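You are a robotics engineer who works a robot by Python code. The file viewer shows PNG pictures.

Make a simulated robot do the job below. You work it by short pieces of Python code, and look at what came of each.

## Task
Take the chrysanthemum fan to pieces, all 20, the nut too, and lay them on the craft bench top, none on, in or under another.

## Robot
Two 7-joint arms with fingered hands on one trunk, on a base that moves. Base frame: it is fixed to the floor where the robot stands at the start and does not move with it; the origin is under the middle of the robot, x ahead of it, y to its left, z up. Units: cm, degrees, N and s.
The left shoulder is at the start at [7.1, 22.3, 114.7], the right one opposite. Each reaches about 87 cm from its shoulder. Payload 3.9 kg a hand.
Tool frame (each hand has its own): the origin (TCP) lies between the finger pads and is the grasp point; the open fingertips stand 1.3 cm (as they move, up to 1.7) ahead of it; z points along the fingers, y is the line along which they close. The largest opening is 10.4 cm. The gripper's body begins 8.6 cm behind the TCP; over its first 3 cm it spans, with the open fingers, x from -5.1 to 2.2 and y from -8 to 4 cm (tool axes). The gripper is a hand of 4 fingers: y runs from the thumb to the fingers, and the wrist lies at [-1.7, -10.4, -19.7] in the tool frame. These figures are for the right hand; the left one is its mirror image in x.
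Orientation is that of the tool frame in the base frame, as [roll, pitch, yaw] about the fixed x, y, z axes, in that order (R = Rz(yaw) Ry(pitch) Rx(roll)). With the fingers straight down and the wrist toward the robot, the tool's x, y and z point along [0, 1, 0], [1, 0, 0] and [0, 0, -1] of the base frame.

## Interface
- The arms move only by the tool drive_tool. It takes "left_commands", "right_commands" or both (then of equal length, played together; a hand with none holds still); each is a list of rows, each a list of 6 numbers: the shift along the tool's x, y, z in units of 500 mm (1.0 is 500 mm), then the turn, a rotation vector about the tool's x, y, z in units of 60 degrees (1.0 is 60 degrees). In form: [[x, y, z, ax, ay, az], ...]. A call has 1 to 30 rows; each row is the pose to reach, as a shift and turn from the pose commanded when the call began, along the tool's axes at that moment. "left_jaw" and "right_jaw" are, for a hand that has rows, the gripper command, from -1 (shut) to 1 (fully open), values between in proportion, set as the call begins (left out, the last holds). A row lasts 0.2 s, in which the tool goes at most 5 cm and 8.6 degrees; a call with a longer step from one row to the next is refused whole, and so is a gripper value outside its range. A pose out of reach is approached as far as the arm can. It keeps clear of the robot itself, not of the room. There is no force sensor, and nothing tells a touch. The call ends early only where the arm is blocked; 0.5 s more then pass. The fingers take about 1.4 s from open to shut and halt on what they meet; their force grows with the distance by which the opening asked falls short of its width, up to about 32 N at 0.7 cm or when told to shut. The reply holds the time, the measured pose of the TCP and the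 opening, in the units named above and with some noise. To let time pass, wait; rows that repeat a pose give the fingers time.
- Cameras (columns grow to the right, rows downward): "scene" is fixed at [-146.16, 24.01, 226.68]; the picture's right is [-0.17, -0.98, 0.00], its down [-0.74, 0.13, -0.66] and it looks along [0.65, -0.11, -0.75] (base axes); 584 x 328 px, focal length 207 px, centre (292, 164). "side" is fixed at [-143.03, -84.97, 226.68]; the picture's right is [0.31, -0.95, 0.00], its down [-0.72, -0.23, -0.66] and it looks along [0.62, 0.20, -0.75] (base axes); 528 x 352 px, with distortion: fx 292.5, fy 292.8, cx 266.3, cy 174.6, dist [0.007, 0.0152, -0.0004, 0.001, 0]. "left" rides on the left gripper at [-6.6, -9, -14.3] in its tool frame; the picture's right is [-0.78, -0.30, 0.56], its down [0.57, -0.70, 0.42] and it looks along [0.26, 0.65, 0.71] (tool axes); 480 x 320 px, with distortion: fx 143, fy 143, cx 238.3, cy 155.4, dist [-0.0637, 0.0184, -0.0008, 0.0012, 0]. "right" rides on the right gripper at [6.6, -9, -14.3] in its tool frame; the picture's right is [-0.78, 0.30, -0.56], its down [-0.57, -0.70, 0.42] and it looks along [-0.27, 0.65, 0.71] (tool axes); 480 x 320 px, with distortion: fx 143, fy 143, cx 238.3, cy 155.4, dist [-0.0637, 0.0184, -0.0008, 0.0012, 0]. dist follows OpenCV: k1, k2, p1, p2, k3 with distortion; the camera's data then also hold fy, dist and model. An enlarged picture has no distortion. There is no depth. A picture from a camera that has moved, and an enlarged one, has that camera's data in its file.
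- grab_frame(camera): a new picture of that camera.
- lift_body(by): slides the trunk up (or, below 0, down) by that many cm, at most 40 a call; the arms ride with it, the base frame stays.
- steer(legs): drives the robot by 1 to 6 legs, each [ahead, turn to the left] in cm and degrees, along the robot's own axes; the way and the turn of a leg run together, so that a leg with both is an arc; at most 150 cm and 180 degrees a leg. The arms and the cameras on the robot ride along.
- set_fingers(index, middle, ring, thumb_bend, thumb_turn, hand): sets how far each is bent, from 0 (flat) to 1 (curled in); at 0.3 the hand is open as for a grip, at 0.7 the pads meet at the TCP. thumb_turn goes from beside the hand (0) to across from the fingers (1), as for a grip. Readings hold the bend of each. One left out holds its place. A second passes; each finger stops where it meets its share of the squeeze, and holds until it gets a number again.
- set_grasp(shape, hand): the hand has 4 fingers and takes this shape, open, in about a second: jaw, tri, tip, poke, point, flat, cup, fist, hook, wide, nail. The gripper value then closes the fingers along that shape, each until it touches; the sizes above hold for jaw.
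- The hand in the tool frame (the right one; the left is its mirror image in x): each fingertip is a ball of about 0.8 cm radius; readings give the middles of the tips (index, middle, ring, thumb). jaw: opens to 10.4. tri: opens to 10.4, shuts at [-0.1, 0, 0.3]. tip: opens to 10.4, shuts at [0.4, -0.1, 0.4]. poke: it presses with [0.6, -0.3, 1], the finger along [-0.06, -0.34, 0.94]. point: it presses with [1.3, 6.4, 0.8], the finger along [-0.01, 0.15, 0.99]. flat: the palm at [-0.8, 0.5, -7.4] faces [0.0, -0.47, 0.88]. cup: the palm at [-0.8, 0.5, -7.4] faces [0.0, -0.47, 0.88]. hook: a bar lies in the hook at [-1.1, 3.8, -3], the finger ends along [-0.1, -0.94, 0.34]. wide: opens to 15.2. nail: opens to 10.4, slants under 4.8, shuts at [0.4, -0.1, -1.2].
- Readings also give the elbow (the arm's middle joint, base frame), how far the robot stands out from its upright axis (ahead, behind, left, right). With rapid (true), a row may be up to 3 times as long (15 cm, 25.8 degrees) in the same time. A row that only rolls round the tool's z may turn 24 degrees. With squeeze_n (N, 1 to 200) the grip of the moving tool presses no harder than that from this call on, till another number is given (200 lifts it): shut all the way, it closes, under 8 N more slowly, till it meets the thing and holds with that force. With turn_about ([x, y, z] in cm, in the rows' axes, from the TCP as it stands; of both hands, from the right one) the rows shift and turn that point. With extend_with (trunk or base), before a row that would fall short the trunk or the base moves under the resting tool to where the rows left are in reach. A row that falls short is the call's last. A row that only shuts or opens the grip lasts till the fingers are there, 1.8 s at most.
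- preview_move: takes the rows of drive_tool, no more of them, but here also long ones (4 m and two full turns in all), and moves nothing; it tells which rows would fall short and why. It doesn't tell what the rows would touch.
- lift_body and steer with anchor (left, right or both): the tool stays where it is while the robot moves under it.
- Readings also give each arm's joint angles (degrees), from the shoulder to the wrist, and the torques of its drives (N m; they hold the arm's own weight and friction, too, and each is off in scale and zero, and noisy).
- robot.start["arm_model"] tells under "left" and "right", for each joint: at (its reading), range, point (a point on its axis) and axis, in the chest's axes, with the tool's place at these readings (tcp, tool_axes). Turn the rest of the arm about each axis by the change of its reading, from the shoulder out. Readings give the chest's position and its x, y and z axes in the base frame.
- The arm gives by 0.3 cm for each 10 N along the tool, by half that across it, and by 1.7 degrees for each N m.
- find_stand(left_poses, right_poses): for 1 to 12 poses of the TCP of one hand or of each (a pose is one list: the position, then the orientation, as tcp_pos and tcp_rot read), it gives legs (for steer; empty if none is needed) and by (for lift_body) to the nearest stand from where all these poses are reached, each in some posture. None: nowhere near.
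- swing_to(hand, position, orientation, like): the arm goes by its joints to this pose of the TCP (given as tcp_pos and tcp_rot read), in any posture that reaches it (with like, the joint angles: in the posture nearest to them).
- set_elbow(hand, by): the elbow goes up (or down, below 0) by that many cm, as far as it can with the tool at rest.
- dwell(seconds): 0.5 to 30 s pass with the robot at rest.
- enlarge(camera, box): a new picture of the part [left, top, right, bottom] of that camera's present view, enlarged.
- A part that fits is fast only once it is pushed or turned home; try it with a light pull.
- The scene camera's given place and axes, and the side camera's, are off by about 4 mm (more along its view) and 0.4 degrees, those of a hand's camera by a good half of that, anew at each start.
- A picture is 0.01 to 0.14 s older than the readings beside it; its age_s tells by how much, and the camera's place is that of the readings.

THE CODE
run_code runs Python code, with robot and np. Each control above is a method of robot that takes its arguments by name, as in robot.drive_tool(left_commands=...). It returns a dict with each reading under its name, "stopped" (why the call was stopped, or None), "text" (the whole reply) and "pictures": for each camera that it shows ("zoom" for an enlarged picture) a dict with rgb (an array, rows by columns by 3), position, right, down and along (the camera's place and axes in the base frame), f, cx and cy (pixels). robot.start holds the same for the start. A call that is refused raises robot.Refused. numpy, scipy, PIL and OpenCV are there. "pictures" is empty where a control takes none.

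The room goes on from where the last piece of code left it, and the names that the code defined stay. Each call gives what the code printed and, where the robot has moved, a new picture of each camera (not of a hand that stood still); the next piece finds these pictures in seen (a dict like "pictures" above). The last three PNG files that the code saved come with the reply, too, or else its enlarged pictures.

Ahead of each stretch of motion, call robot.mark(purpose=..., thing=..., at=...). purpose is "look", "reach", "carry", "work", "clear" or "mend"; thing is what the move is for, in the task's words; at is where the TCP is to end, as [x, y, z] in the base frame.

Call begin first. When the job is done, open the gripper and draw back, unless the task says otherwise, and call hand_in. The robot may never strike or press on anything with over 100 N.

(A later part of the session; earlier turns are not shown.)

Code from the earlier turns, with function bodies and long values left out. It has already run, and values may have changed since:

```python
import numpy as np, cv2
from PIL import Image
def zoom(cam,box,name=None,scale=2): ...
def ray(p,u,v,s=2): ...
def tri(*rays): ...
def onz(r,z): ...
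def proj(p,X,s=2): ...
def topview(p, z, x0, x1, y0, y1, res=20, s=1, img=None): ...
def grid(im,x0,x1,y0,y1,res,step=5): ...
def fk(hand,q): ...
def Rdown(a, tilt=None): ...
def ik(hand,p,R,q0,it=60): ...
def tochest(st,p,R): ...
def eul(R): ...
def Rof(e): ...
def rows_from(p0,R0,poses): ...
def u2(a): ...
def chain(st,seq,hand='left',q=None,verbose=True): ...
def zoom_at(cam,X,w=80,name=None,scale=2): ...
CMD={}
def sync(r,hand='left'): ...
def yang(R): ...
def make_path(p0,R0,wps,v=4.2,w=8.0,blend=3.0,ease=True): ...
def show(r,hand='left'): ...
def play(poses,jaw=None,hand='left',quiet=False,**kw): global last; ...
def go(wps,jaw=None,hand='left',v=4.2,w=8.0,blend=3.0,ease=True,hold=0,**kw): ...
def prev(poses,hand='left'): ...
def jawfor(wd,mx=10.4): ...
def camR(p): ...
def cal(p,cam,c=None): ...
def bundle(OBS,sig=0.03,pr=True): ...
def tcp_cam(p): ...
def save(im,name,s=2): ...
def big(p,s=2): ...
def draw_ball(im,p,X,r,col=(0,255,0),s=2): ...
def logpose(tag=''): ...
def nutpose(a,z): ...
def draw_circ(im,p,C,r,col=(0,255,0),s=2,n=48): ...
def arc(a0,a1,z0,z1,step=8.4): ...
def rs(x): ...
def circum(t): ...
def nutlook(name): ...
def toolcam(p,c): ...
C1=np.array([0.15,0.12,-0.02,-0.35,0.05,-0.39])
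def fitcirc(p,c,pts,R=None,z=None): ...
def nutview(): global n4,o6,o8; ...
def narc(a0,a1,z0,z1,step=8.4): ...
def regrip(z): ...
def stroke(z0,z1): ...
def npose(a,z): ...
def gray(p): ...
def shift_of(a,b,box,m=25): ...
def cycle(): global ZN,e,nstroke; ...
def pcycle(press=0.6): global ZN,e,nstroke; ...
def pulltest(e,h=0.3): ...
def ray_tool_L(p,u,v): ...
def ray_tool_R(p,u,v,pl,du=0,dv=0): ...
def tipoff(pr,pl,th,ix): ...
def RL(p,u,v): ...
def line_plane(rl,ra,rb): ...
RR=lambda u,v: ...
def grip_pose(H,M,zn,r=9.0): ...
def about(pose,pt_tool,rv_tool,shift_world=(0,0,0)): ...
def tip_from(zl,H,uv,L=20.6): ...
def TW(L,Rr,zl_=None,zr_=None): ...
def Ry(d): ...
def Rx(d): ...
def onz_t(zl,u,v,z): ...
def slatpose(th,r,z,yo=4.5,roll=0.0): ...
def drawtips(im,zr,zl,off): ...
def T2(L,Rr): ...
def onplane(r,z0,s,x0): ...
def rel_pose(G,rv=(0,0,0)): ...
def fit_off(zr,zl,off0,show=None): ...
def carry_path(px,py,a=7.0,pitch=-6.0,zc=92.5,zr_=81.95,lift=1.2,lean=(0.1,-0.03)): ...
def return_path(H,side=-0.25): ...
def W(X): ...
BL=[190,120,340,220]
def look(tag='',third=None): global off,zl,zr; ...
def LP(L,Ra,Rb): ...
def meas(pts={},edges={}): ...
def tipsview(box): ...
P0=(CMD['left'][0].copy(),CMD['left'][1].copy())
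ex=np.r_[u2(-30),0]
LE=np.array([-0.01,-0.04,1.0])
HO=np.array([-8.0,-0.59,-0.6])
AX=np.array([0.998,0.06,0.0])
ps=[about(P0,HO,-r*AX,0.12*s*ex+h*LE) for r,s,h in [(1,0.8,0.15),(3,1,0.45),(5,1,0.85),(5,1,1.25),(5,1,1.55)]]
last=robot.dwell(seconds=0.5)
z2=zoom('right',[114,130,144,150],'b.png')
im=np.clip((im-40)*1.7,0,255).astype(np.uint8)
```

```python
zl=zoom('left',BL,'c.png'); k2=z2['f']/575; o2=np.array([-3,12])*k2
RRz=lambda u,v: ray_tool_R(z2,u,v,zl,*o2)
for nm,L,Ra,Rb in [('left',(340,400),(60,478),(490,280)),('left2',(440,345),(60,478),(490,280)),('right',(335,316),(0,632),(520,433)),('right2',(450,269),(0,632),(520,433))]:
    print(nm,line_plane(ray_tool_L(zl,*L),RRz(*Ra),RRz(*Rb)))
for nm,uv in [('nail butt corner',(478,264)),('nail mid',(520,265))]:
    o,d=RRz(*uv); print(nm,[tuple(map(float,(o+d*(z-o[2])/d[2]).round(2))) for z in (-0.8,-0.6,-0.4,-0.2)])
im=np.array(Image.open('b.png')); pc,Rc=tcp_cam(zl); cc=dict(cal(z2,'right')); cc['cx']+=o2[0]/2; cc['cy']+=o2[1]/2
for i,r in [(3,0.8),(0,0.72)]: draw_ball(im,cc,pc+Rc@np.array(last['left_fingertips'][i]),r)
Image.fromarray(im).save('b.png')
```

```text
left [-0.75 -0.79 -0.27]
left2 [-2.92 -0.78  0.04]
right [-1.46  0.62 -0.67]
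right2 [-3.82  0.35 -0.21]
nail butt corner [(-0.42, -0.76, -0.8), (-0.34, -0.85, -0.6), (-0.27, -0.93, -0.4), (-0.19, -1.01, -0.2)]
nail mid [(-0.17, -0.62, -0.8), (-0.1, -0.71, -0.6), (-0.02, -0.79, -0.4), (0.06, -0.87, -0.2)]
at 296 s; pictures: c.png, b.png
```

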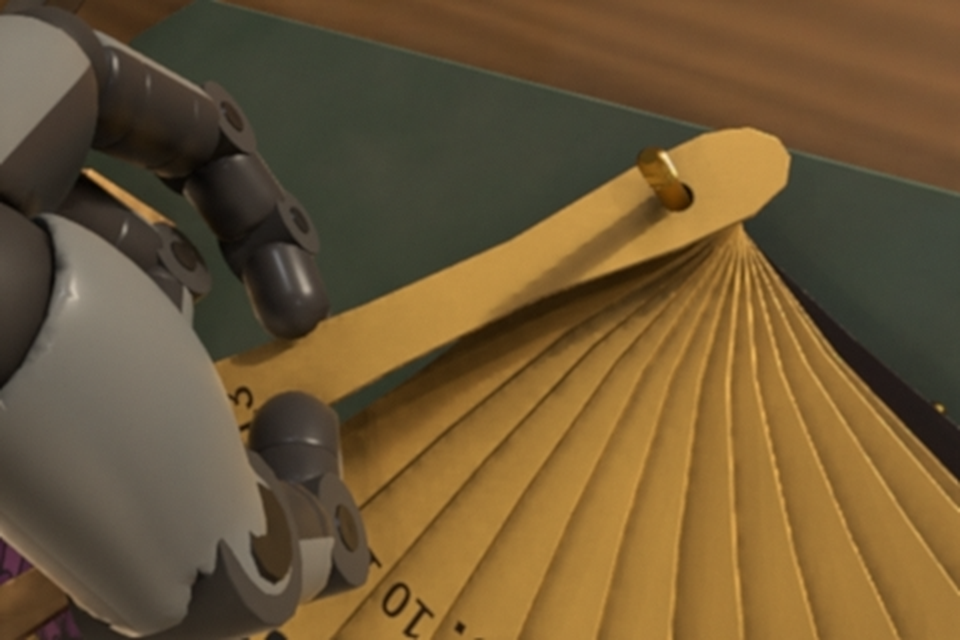

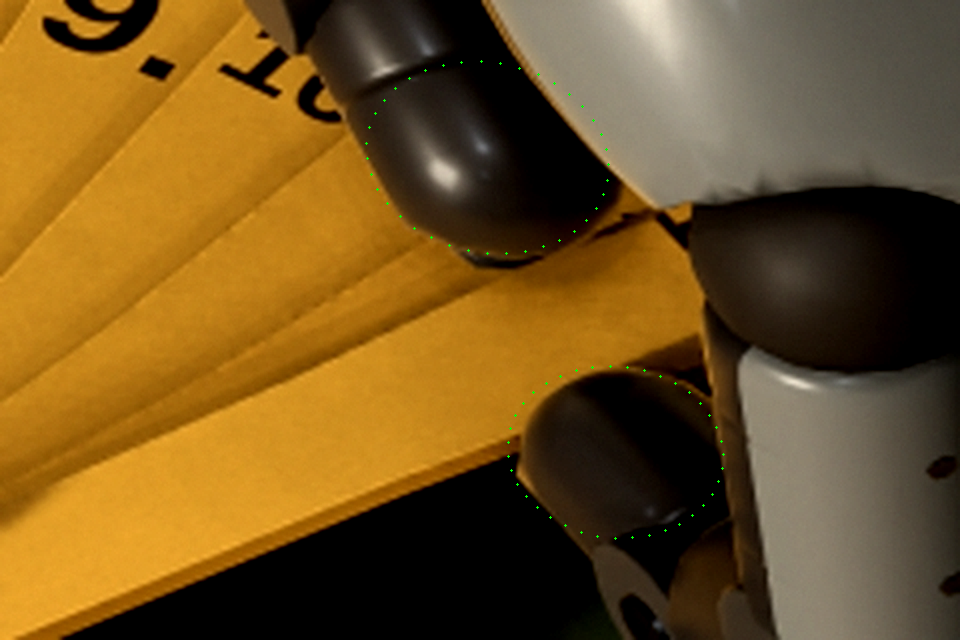

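```python
p0,R0=CMD['left']
Pd=(P0[0]+0.25*ex+[0,0,0.15],R0)
robot.mark(purpose='mend',thing='slat 13',at=[float(x) for x in Pd[0]])
go([Pd],v=0.45,quiet=True)
play([Pd],jaw=jawfor(3.0))
def hubpose(P,th,z,r=1.3,yo=0.5,roll=0.0,pitch=-2.5):
    """tri grip: thumb at r from the hole centre P; z = world height of the point (0,0,0.3) of the tool"""
    R=Rdown(th-90+yo)@Ry(pitch)@Rx(roll); return (np.r_[np.array(P[:2])+r*u2(th),z]-R@np.array([0,-0.03,0.3]),R)
Hh=hubpose((71.4,23.5),-30,91.0)
go([(Pd[0]+[0,0,2.5],R0,1.5),(Hh[0],Hh[1],2.5)],blend=1.5,quiet=True)
last=robot.set_grasp(shape='tri',hand='left'); show(last)
zr=zoom('right',[80,135,140,175],'a.png'); zl=zoom('left',[210,140,300,200],'c.png')
```

```text
t 299.1 stop None pos [78.29, 19.26, 86.4] rot [-175.8, 2.6, -26.9] w 3.0 tips [[-0.86, 2.22, -1.15], [1.11, -0.43, -4.71], [3.03, -0.66, -5.42], [-0.04, -2.26, -1.25]] q [50.6, 44.1, -44.5, 74.1, 96.6, -85.3, -74.6] cz 120.62
t 301.7 stop None pos [72.39, 22.74, 91.28] rot [-179.9, 2.4, -29.8] w 9.99 tips [[-1.18, 5.31, 0.49], [1.14, 5.36, 0.48], [3.0, -0.75, -5.32], [-0.01, -5.87, 0.06]] q [42.2, 57.3, -37.4, 93.9, 105.5, -87.4, -71.0] cz 120.62
at 302 s; pictures: scene, left, side, a.png, c.png
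```

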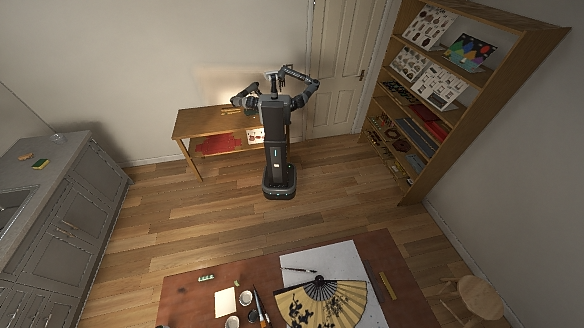

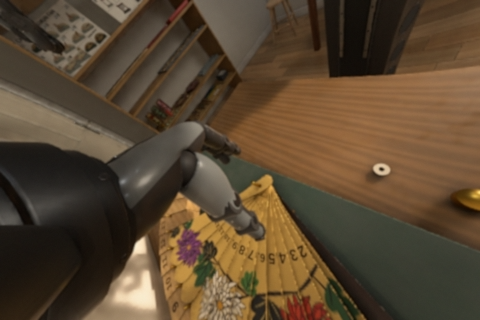

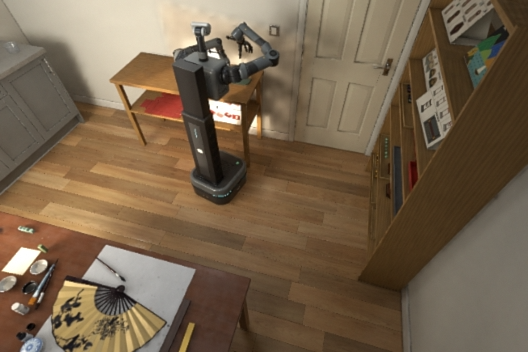

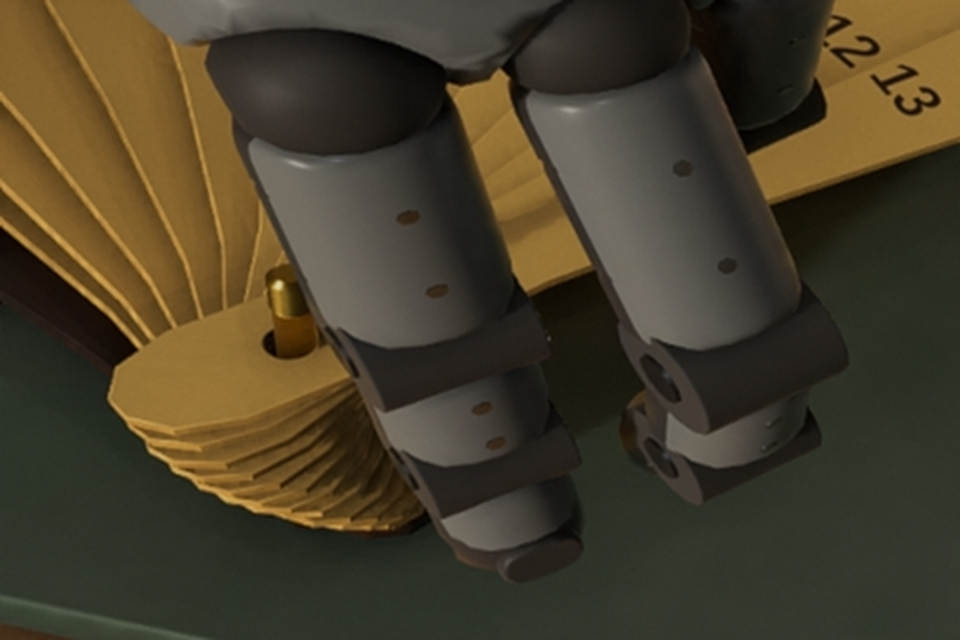

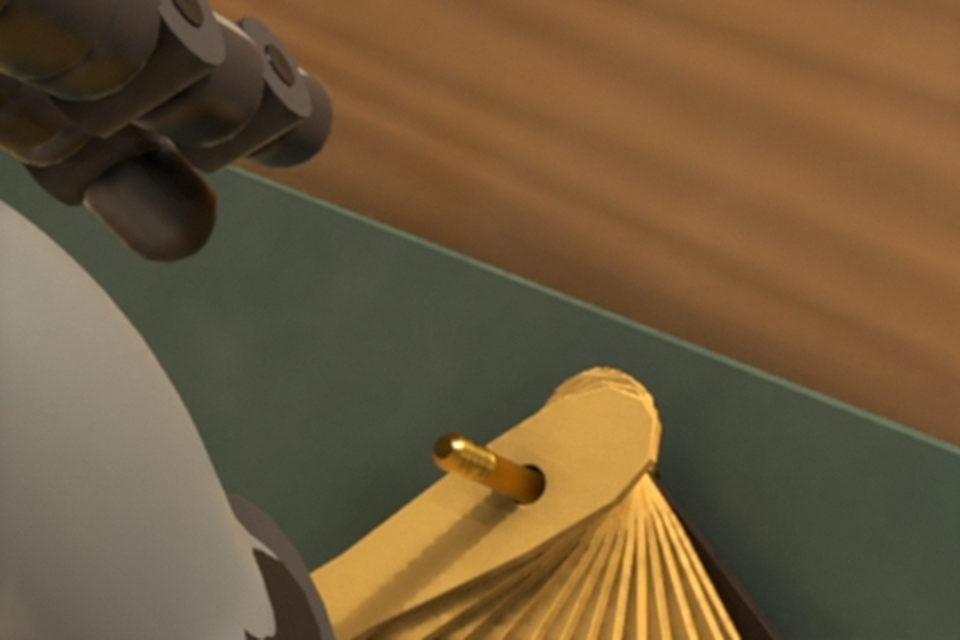

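```python
off=np.array([-3,12])*zr['f']/575
M=meas({'hole':((526,484),(285,343)),'top':((445,451),(280,275))})
Hw=W(M['hole'])
H2=hubpose(Hw,-30,Hw[2]+1.0,roll=4)
robot.mark(purpose='reach',thing='slat 13',at=[float(x) for x in H2[0]])
go([H2],v=0.5,jaw=jawfor(3.6),hold=1,squeeze_n=20)
BR2=[80,135,140,175]; BL2=[210,140,300,200]
def look2(tag=''):
    global zr,zl,off
    logpose(tag); zr=zoom('right',BR2,'a.png'); zl=zoom('left',BL2,'c.png'); off=np.array([-3,12])*zr['f']/575
    im=np.array(Image.open('a.png')); pc,Rc=tcp_cam(zl); cc=dict(cal(zr,'right')); cc['cx']+=off[0]/2; cc['cy']+=off[1]/2
    for i,r in [(3,0.8),(0,0.72),(1,0.72)]: draw_ball(im,cc,pc+Rc@np.array(last['left_fingertips'][i]),r)
    Image.fromarray(im).save('a.png')
look2('hub13')
```

```text
hole [-1.07  0.11  4.11] [0.03, 0.03] [71.38 23.34 87.24]
top [-0.89  0.07  2.1 ] [0.02, 0.02] [71.63 23.24 89.24]
t 303.8 stop None pos [72.38, 22.47, 88.44] rot [-176.0, 2.2, -29.5] w 3.59 tips [[-0.9, 2.44, 0.38], [1.1, 2.45, 0.35], [3.0, -0.75, -5.32], [-0.03, -2.56, 0.32]] q [41.5, 56.0, -40.4, 94.7, 100.1, -84.9, -70.3] cz 120.7
hub13 cmd [72.49 22.64 88.54] read-cmd [-0.11 -0.17 -0.1 ] cam-cmd [ 0.06 -0.09  0.09] rot [-0.07 -0.34  0.04]
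at 304 s; pictures: scene, left, side, c.png, a.png
```

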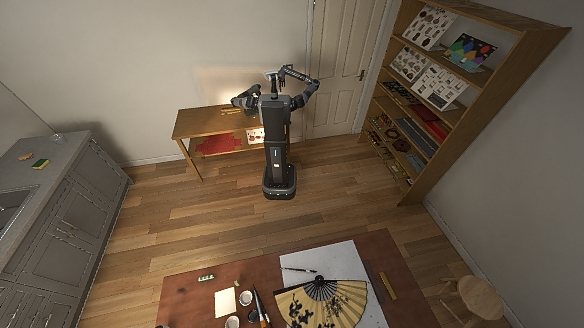

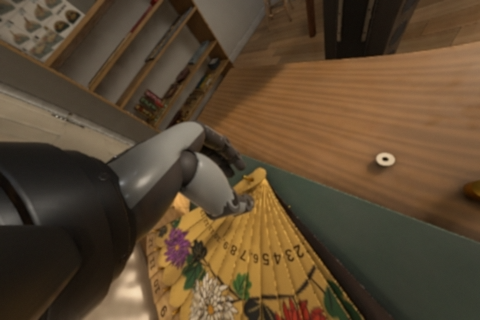

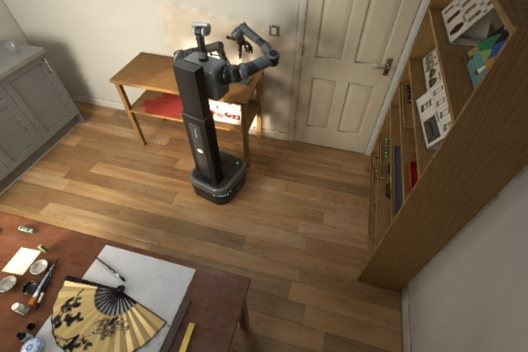

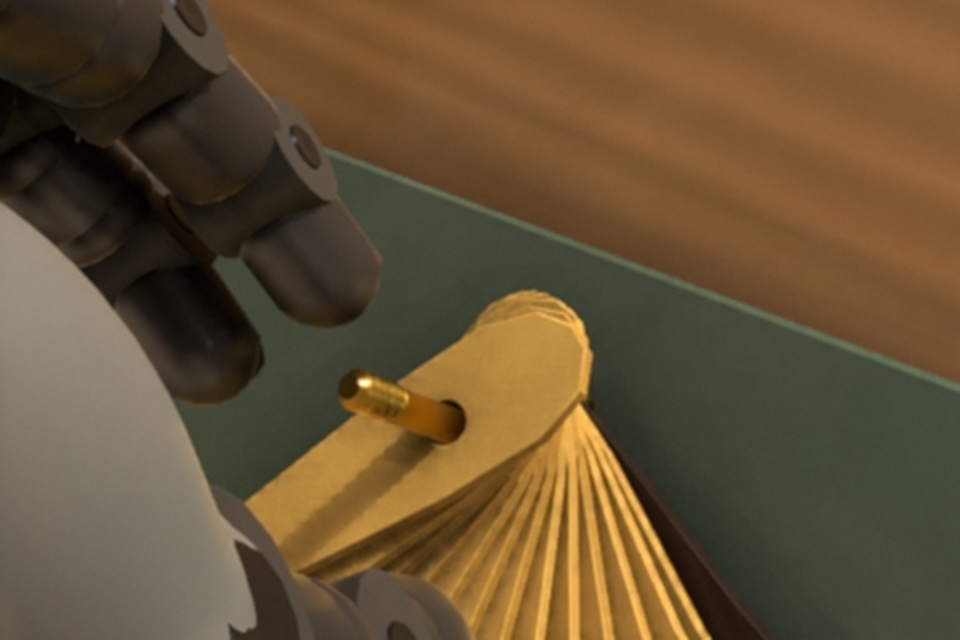

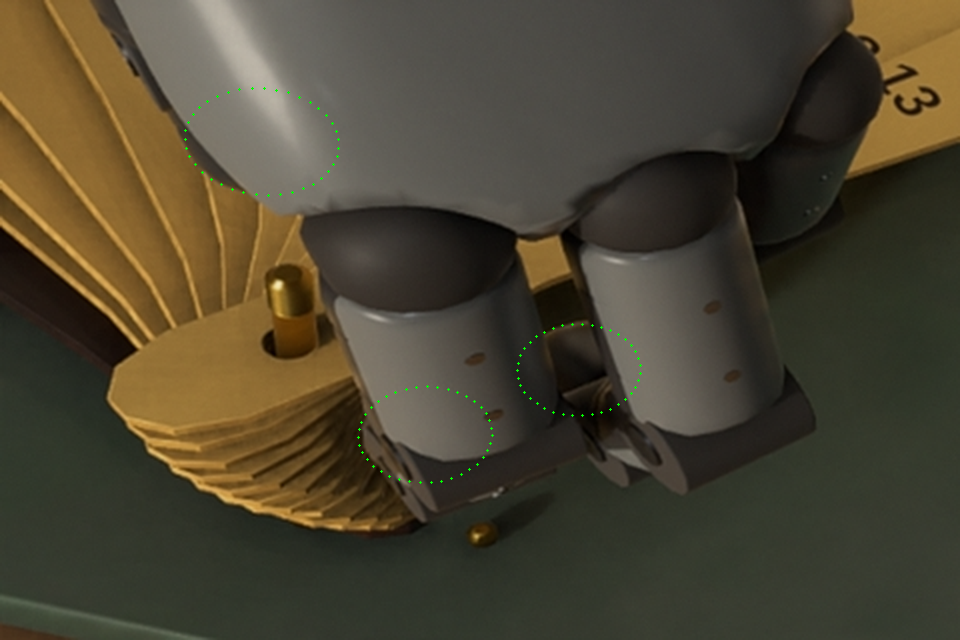

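```python
M=meas({'hole':((446,421),(285,343)),'top':((349,386),(287,273)),'vR':((478,328),(262,408)),'vL':((535,444),(174,329))},
 {'left':((380,532),(174,329),(262,297)),'right':((330,436),(262,408),(350,379))})
```

```text
hole [-1.31  0.01  1.38] [0.02, 0.02] [71.34 23.39 87.22]
top [-1.08 -0.13 -0.66] [0.05, 0.05] [71.62 23.23 89.25]
vR [-2.12  0.83  1.32] [0.11, 0.11] [70.23 23.07 87.26]
vL [-2.17 -0.83  1.51] [0.03, 0.03] [71.01 24.55 87.18]
left [ 0.02 -0.78  1.39] [72.89 23.42 87.21]
right [0.29 0.89 1.6 ] [72.3  21.86 86.87]
at 304 s; pictures: none, as the robot has not moved
```

```python
p0,R0=CMD['left']
G1=(p0+R0@np.array([0.0,0.05,0.70]),R0)
go([G1],v=0.3,ease=False,quiet=True)
look2('hub13b')
```

```text
hub13b cmd [72.46 22.65 87.84] read-cmd [-0.   -0.21 -0.18] cam-cmd [ 0.02 -0.23  0.  ] rot [-0.1  -0.25  0.04]
at 305 s; pictures: scene, left, side, c.png, a.png
```

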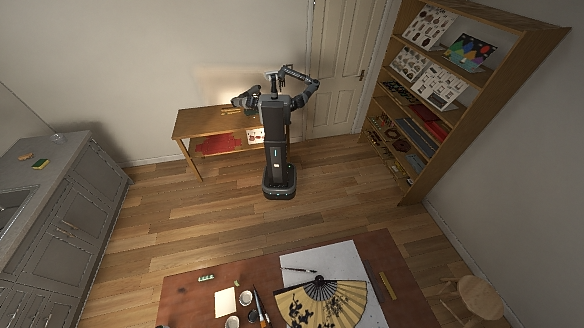

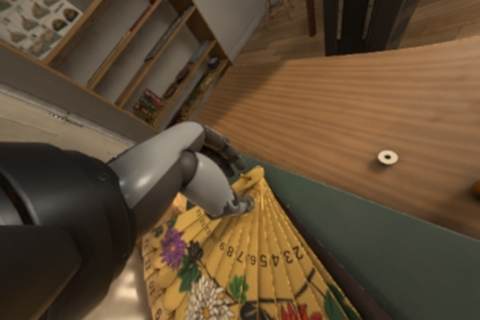

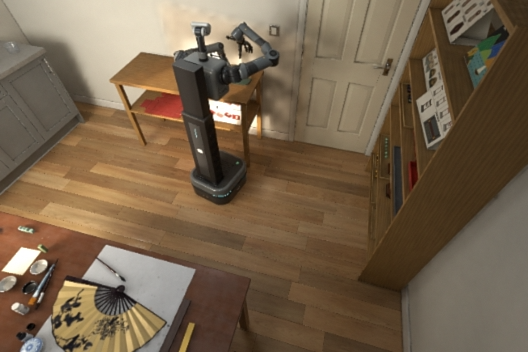

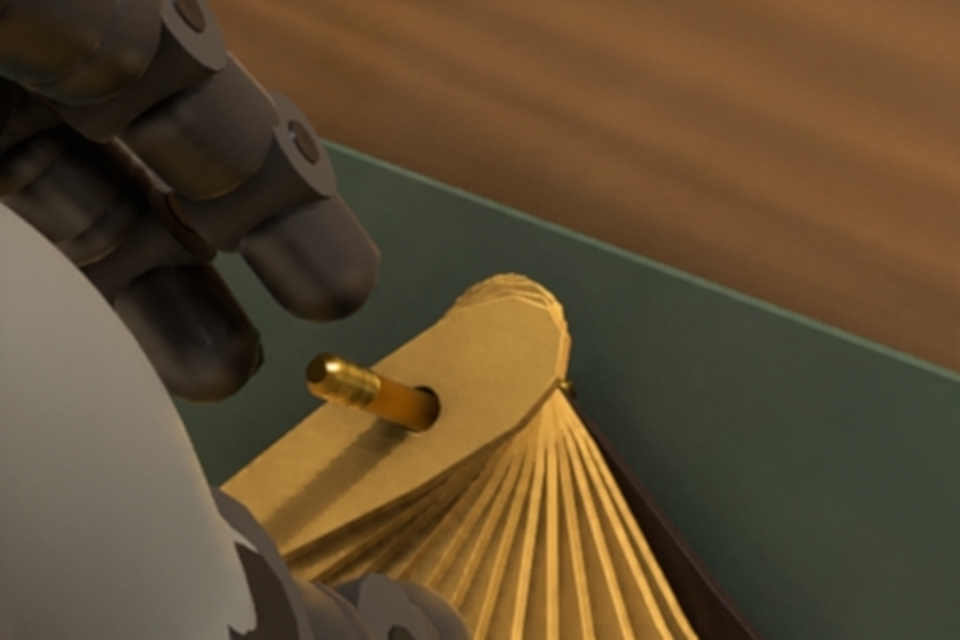

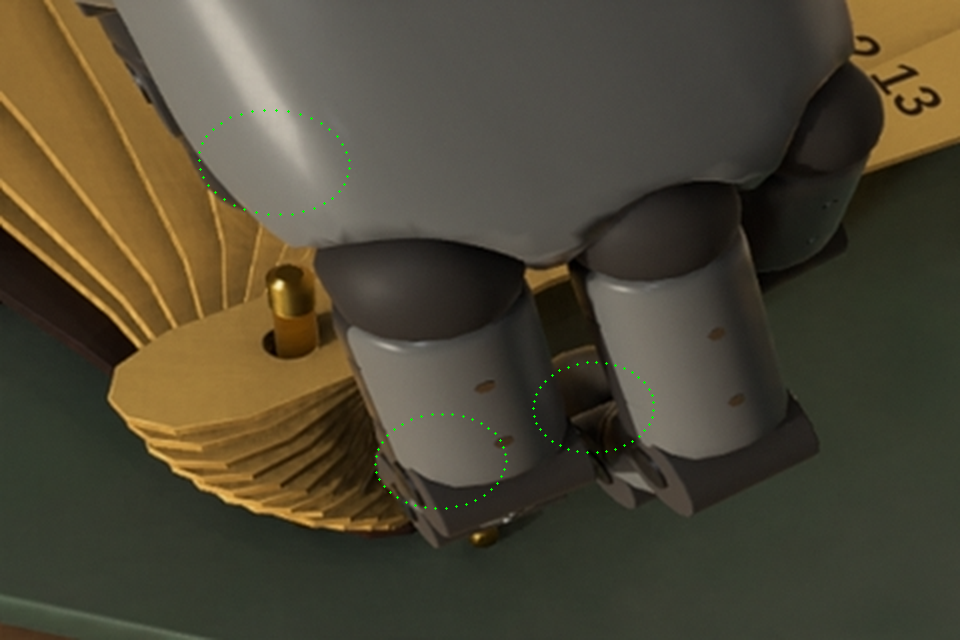

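```python
M=meas({'hole':((418,409),(285,343)),'top':((316,371),(287,273)),'vL':((520,429),(174,329))})
assert 0.48<M['hole'][2]<0.72
play([CMD['left']],jaw=-1,squeeze_n=6)
look2('shut13')
z3=zoom('left',[230,165,270,192],'b.png')
```

```text
hole [-1.36 -0.16  0.51] [0.01, 0.01] [71.36 23.5  87.4 ]
top [-1.14 -0.3  -1.51] [0.04, 0.04] [71.63 23.35 89.41]
vL [-2.27 -1.    0.7 ] [0.08, 0.08] [70.98 24.69 87.31]
t 306.4 stop None pos [72.47, 22.43, 87.69] rot [-176.0, 2.2, -29.5] w 1.48 tips [[-0.67, 1.37, 0.37], [1.16, 1.47, 0.43], [2.93, -0.68, -5.47], [-0.01, -1.5, 0.35]] q [41.1, 55.5, -40.8, 94.2, 99.5, -84.4, -70.8] cz 120.7
shut13 cmd [72.46 22.65 87.84] read-cmd [ 0.01 -0.22 -0.15] cam-cmd [ 0.05 -0.22  0.05] rot [-0.1  -0.29  0.03]
at 307 s; pictures: scene, left, side, c.png, a.png, b.png
```

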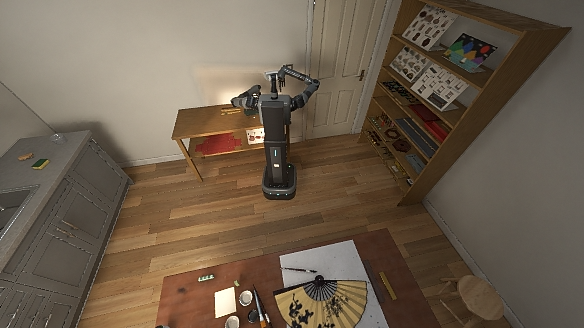

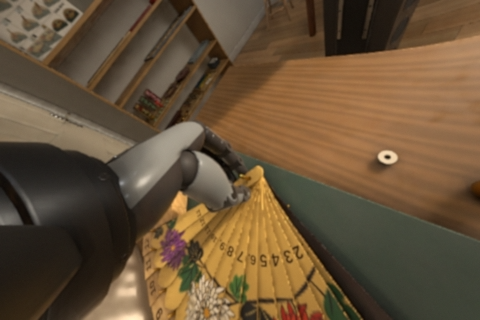

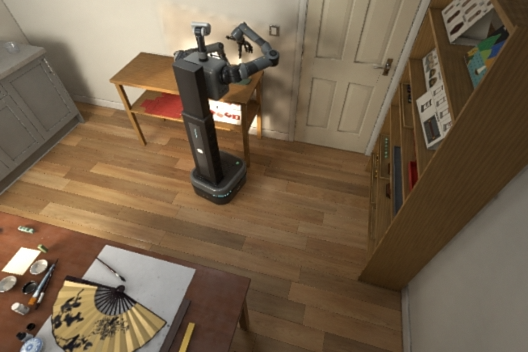

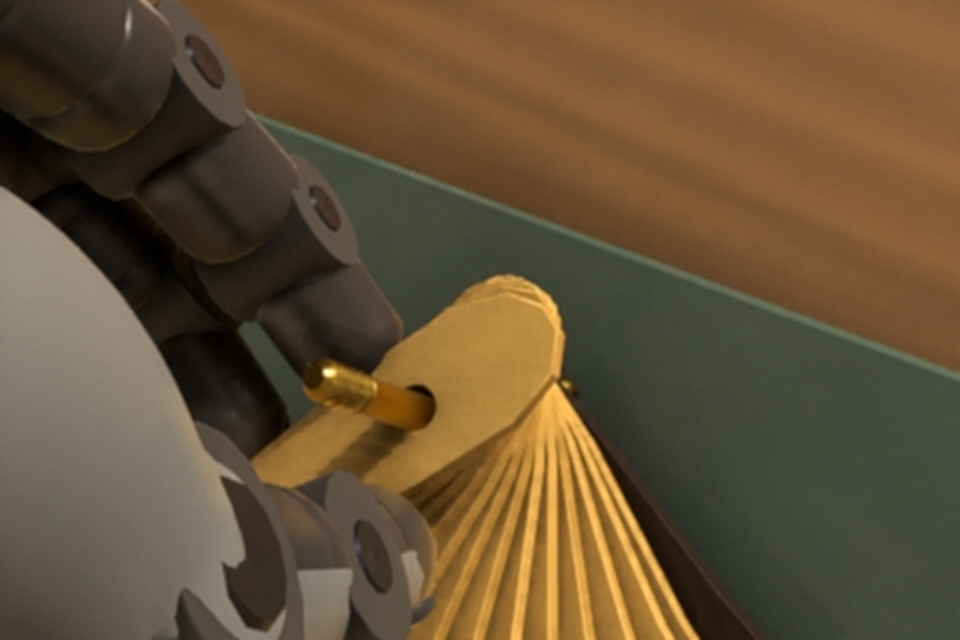

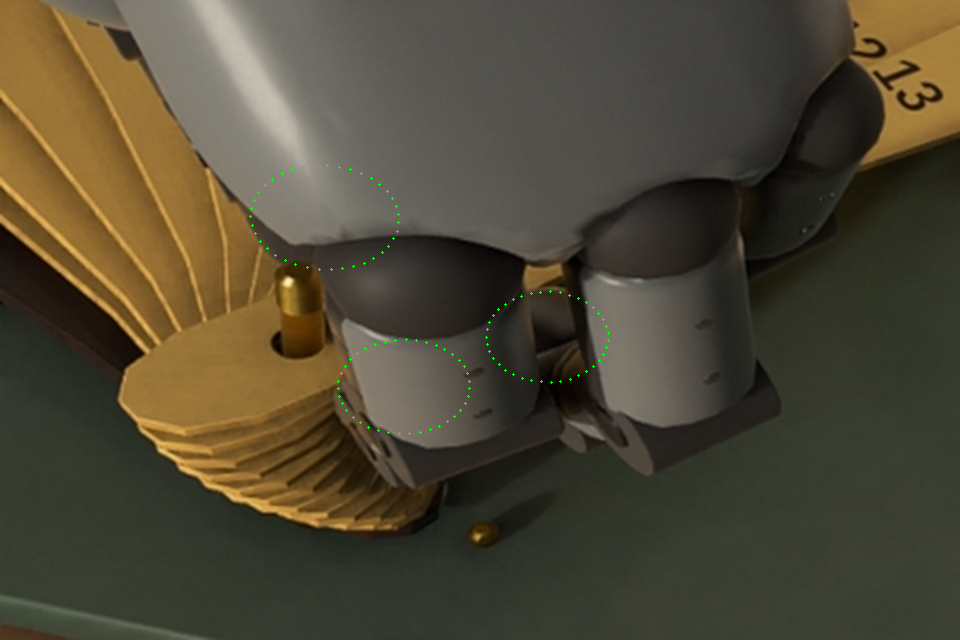

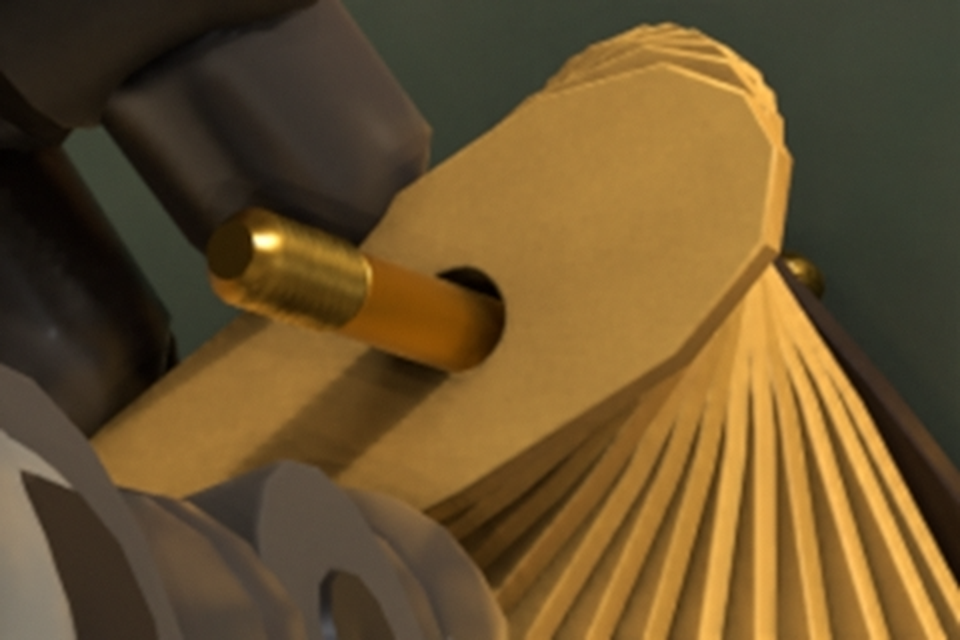

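```python
p0,R0=CMD['left']
robot.mark(purpose='carry',thing='slat 13',at=[71.0,53.8,83.9])
play([(p0+R0@[0.05,-0.04,-0.3],R0),(p0+R0@[0.09,-0.07,-0.6],R0),(p0+R0@[0.11,-0.08,-0.8],R0)])
look2('lift13'); z3=zoom('left',[230,165,270,192],'b.png')
```

```text
t 307.7 stop None pos [72.48, 22.38, 88.32] rot [-176.0, 2.2, -29.5] w 0.83 tips [[-0.79, 1.11, 0.26], [1.1, 1.09, 0.25], [2.95, -0.62, -6.08], [-0.18, -0.88, 0.22]] q [41.6, 55.8, -40.4, 94.5, 100.0, -85.0, -70.2] cz 120.7
lift13 cmd [72.6  22.6  88.63] read-cmd [-0.12 -0.22 -0.31] cam-cmd [ 0.05 -0.07 -0.06] rot [-0.11 -0.3  -0.03]
at 308 s; pictures: scene, left, side, c.png, a.png, b.png
```

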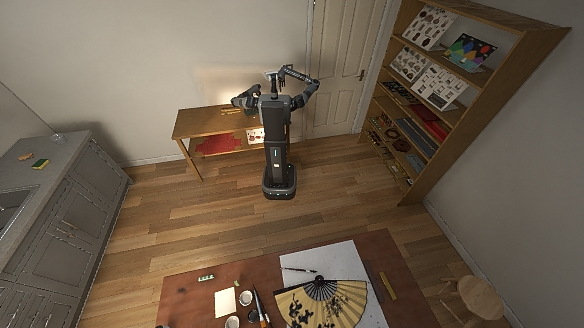

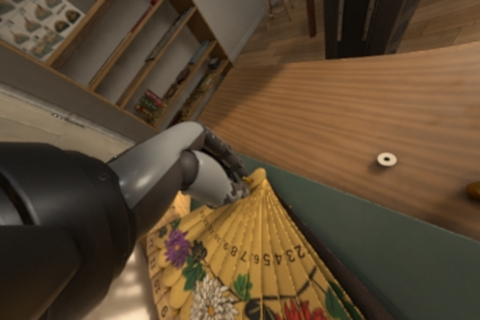

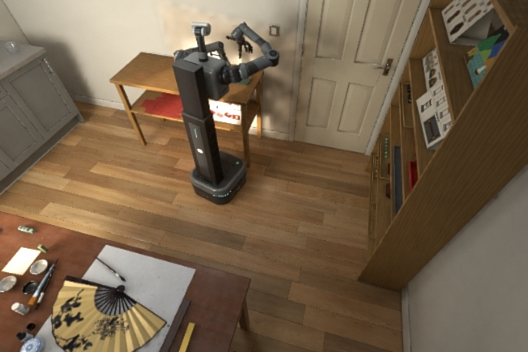

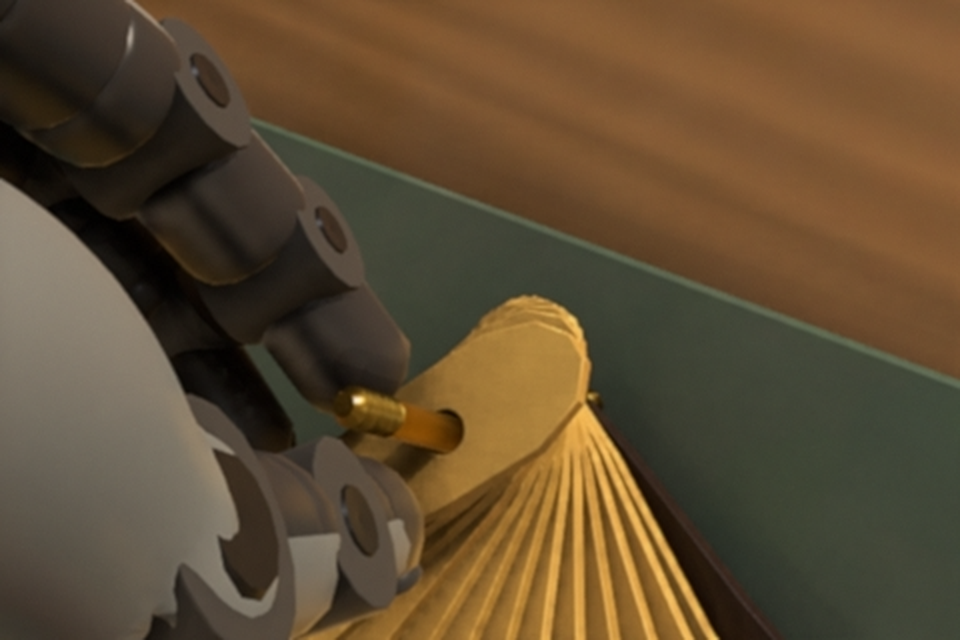

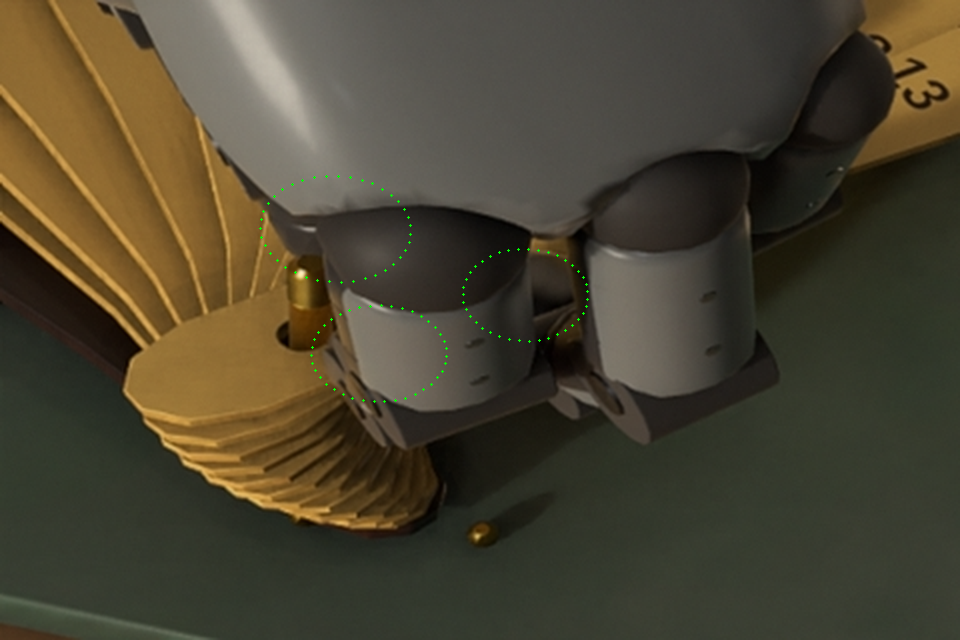

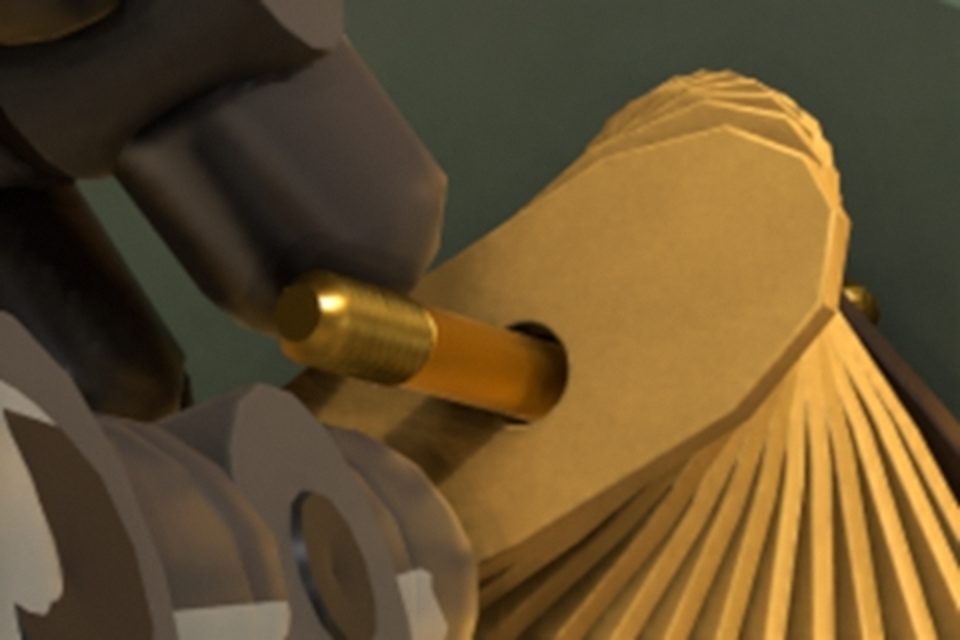

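```python
z5=zoom('left',[232,180,262,200],'b.png')
im=np.array(Image.open('b.png')).astype(float); im=(255*(im/255)**0.7).astype(np.uint8)
T=np.array(last['left_fingertips']); tc=toolcam(z5,C1); draw_ball(im,tc,T[3],0.8); Image.fromarray(im).save('b.png')
print(T)
for nm,uv in [('nail corner',(417,574)),('disc',(360,519))]:
    o,d=ray_tool_L(zl,*uv); print(nm,[tuple(map(float,(o+d*(T[3][2]+dz-o[2])/d[2]-T[3]).round(2))) for dz in ((0.9,1.05,1.2) if nm[0]=='n' else (-1.2,-1.5,-1.8,-2.1))])
for nm,uv,i in [('index disc',(332,229),0),('index nail',(408,350),0)]:
    o,d=ray_tool_L(zl,*uv); print(nm,[tuple(map(float,(o+d*(T[i][2]+dz-o[2])/d[2]-T[i]).round(2))) for dz in ((0.6,0.9,1.2) if 'nail' in nm else (-0.9,-1.2,-1.5,-1.8))])
```

```text
[[-0.79  1.11  0.26]
 [ 1.1   1.09  0.25]
 [ 2.95 -0.62 -6.08]
 [-0.18 -0.88  0.22]]
nail corner [(-0.16, -0.76, 0.9), (-0.1, -0.68, 1.05), (-0.04, -0.61, 1.2)]
disc [(-0.65, -0.92, -1.2), (-0.79, -1.08, -1.5), (-0.92, -1.25, -1.8), (-1.05, -1.41, -2.1)]
index disc [(-0.88, 0.78, -0.9), (-0.99, 0.54, -1.2), (-1.1, 0.3, -1.5), (-1.21, 0.05, -1.8)]
index nail [(-0.64, -0.27, 0.6), (-0.53, -0.08, 0.9), (-0.43, 0.12, 1.2)]
at 308 s; pictures: b.png
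```

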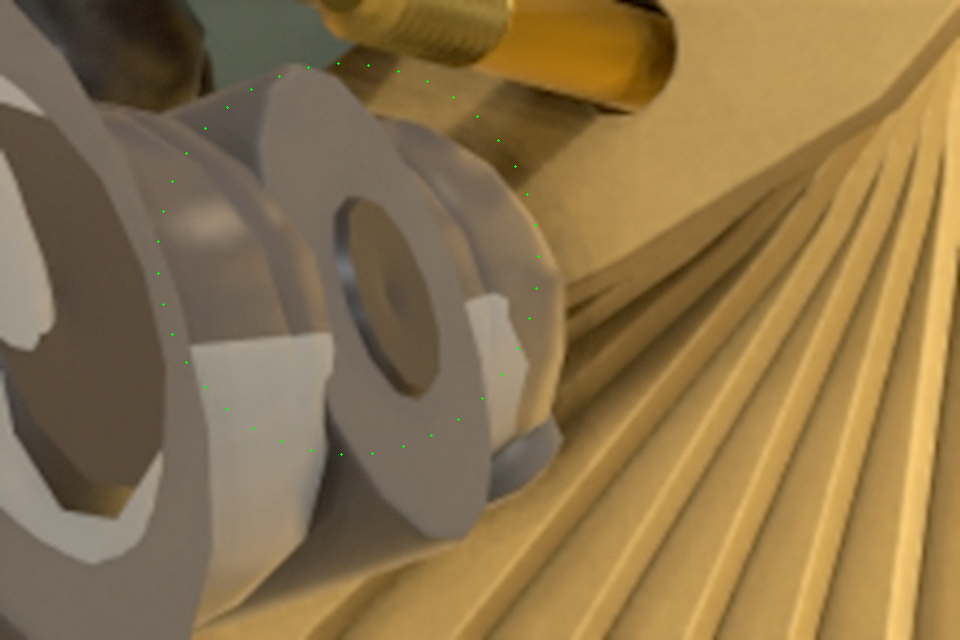

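```python
def SCf(phi):
    f=np.radians(phi); uT=-1.15*np.cos(f)-0.25*np.sin(f); vT=-1.15*np.sin(f)+0.25*np.cos(f)
    nu=-0.4*np.cos(f)-1.1*np.sin(f); uF=1.05*np.cos(f)-0.33*np.sin(f)-0.65
    u=(uT+nu+uF)/2; v=vT+0.8
    return np.array([-0.1,u*np.cos(f)+v*np.sin(f),-u*np.sin(f)+v*np.cos(f)])
def midpose(P,th,r,z,roll=14.0,pitch=-2.5,yo=-3.0):
    R=Rdown(th-90+yo)@Ry(pitch)@Rx(roll); return (np.r_[np.array(P[:2])+r*u2(th),z]-R@SCf(roll),R)
print(SCf(14))
H1=midpose((71.62,23.35),-30.3,10.5,86.75+1.3)
p0,R0=CMD['left']
robot.mark(purpose='mend',thing='slat 13',at=[float(x) for x in H1[0]])
wps=[(p0+R0@[1.5,0,-0.9],R0,1.2),(H1[0]+[0,0,0.6],H1[1],2.5),(H1[0],H1[1],0.5)]
ps=make_path(p0,R0,wps,blend=1.0,w=5); t=prev(ps); assert 'every row' in t,t
play(ps,jaw=jawfor(1.8))
BR3=[85,110,175,175]; BL3=[170,125,350,245]
def look3(tag=''):
    global zr,zl,off
    logpose(tag); zr=zoom('right',BR3,'a.png'); zl=zoom('left',BL3,'c.png'); off=np.array([-3,12])*zr['f']/575
    im=np.array(Image.open('a.png')); pc,Rc=tcp_cam(zl); cc=dict(cal(zr,'right')); cc['cx']+=off[0]/2; cc['cy']+=off[1]/2
    for i,r in [(3,0.8),(0,0.72)]: draw_ball(im,cc,pc+Rc@np.array(last['left_fingertips'][i]),r)
    Image.fromarray(im).save('a.png')
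look3('mid13')
```

```text
[-0.1        -0.56297629  0.92812945]
t 309.6 stop None pos [80.21, 17.17, 88.6] rot [-166.3, 2.4, -33.4] w 1.82 tips [[-0.76, 1.75, 0.39], [1.02, 1.74, 0.49], [3.05, -0.63, -5.36], [-0.02, -1.8, 0.29]] q [58.2, 39.1, -49.1, 70.7, 89.7, -89.6, -75.2] cz 120.7
mid13 cmd [80.37 17.34 88.81] read-cmd [-0.16 -0.17 -0.21] cam-cmd [-0.06 -0.11 -0.06] rot [-0.15  0.06  0.01]
at 310 s; pictures: scene, left, side, c.png, a.png
```

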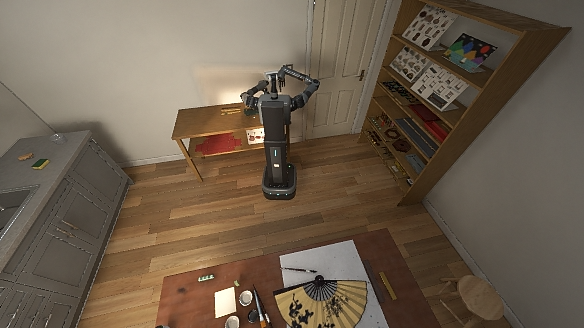

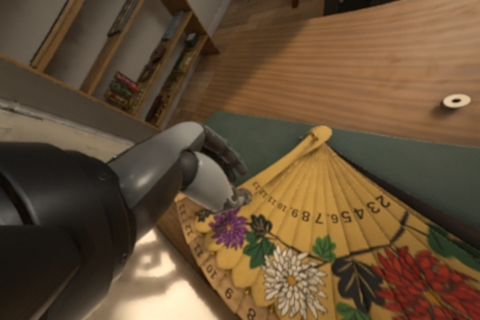

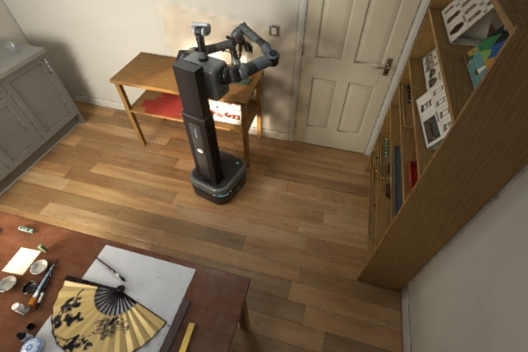

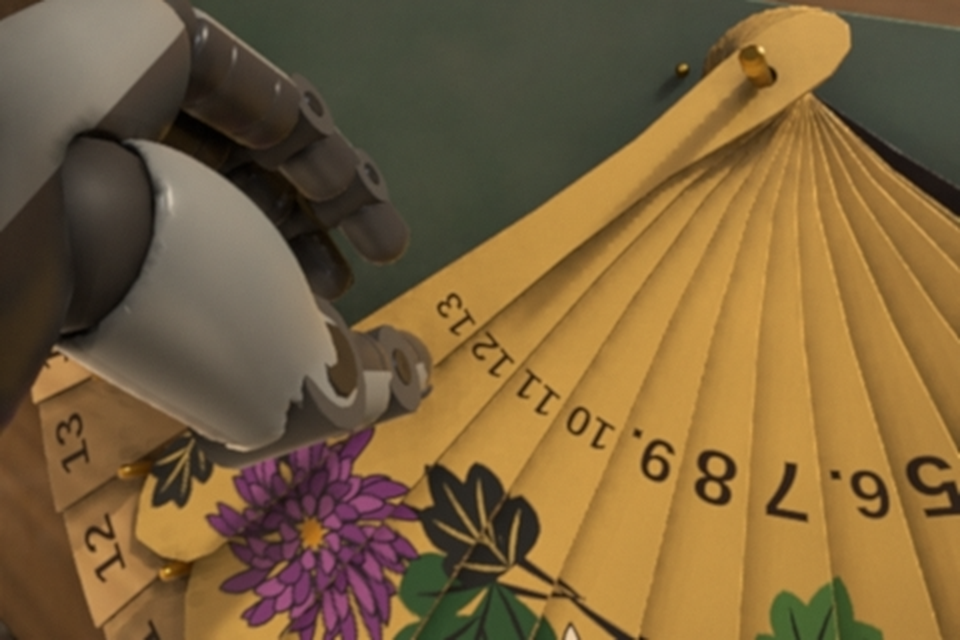

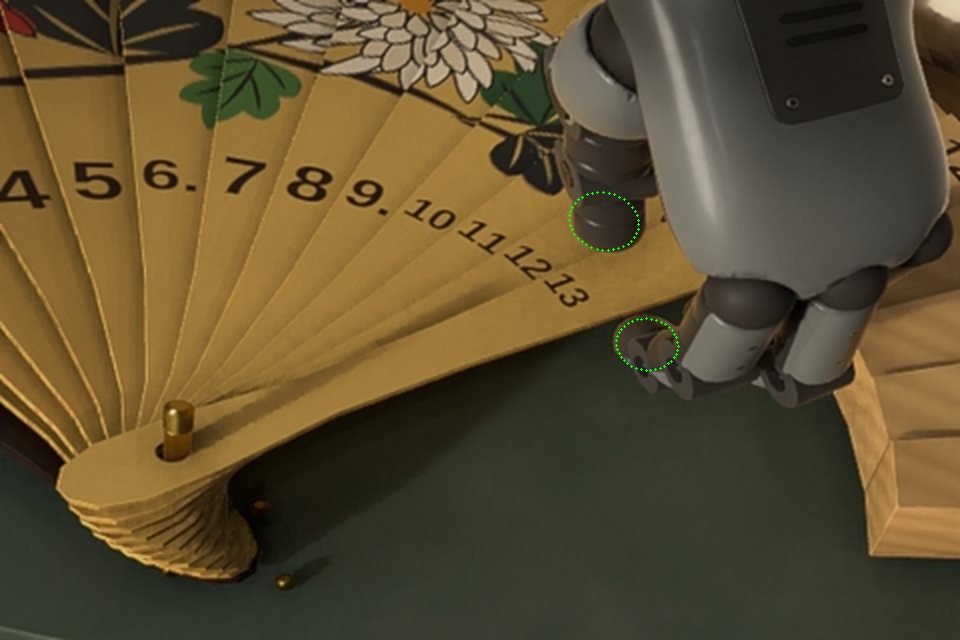

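```python
off=off+[3,0]
M=meas({'hole':((764,77),(173,452)),'top':((752,51),(179,408)),'13':((457,313),(567,291)),'12':((490,352),(528,262))},
 {'left':((437,365),(580,258),(470,308)),'left2':((560,262),(580,258),(470,308)),'right':((380,311),(700,290),(500,357)),'right2':((520,220),(700,290),(500,357))})
print('slat top centre should come to',SCf(14))
```

```text
hole [-10.43   0.21   1.96] [0.0, 0.0] [71.74 23.33 87.31]
top [-10.15  -0.26   0.  ] [0.01, 0.01] [72.04 23.11 89.31]
13 [-1.36 -0.69  1.99] [0.05, 0.05] [79.81 19.09 87.11]
12 [-1.64 -1.86  2.37] [0.01, 0.01] [80.24 20.27 87.03]
left [-0.32 -1.53  2.15] [81.14 19.23 87.11]
left2 [-4.28 -0.93  2.13] [77.51 20.91 87.16]
right [0.5  0.47 1.83] [80.72 17.09 86.9 ]
right2 [-3.99  0.49  1.87] [76.96 19.55 87.05]
slat top centre should come to [-0.1        -0.56297629  0.92812945]
at 310 s; pictures: none, as the robot has not moved
```

```python
p0,R0=CMD['left']
G1=(p0+R0@np.array([0.0,0.02,1.08]),R0)
go([G1],v=0.45,quiet=True)
logpose('down'); z2=zoom('left',[225,165,275,198],'b.png')
play([G1],jaw=-1,squeeze_n=15)
look3('shut13')
```

```text
down cmd [80.47 17.56 87.76] read-cmd [-0.26 -0.2  -0.16] cam-cmd [ 0.08 -0.19  0.02] rot [-0.2  -0.    0.05]
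t 311.8 stop None pos [80.33, 17.32, 87.69] rot [-166.1, 2.5, -33.3] w 0.4 tips [[-0.76, 1.11, 0.4], [1.06, 1.14, 0.31], [3.01, -0.76, -5.53], [0.15, -1.27, 0.41]] q [57.8, 38.5, -49.4, 69.5, 89.1, -88.9, -76.2] cz 120.69
shut13 cmd [80.47 17.56 87.76] read-cmd [-0.14 -0.24 -0.07] cam-cmd [-0.03 -0.05  0.11] rot [-0.17 -0.1   0.06]
at 312 s; pictures: scene, left, side, b.png, c.png, a.png
```

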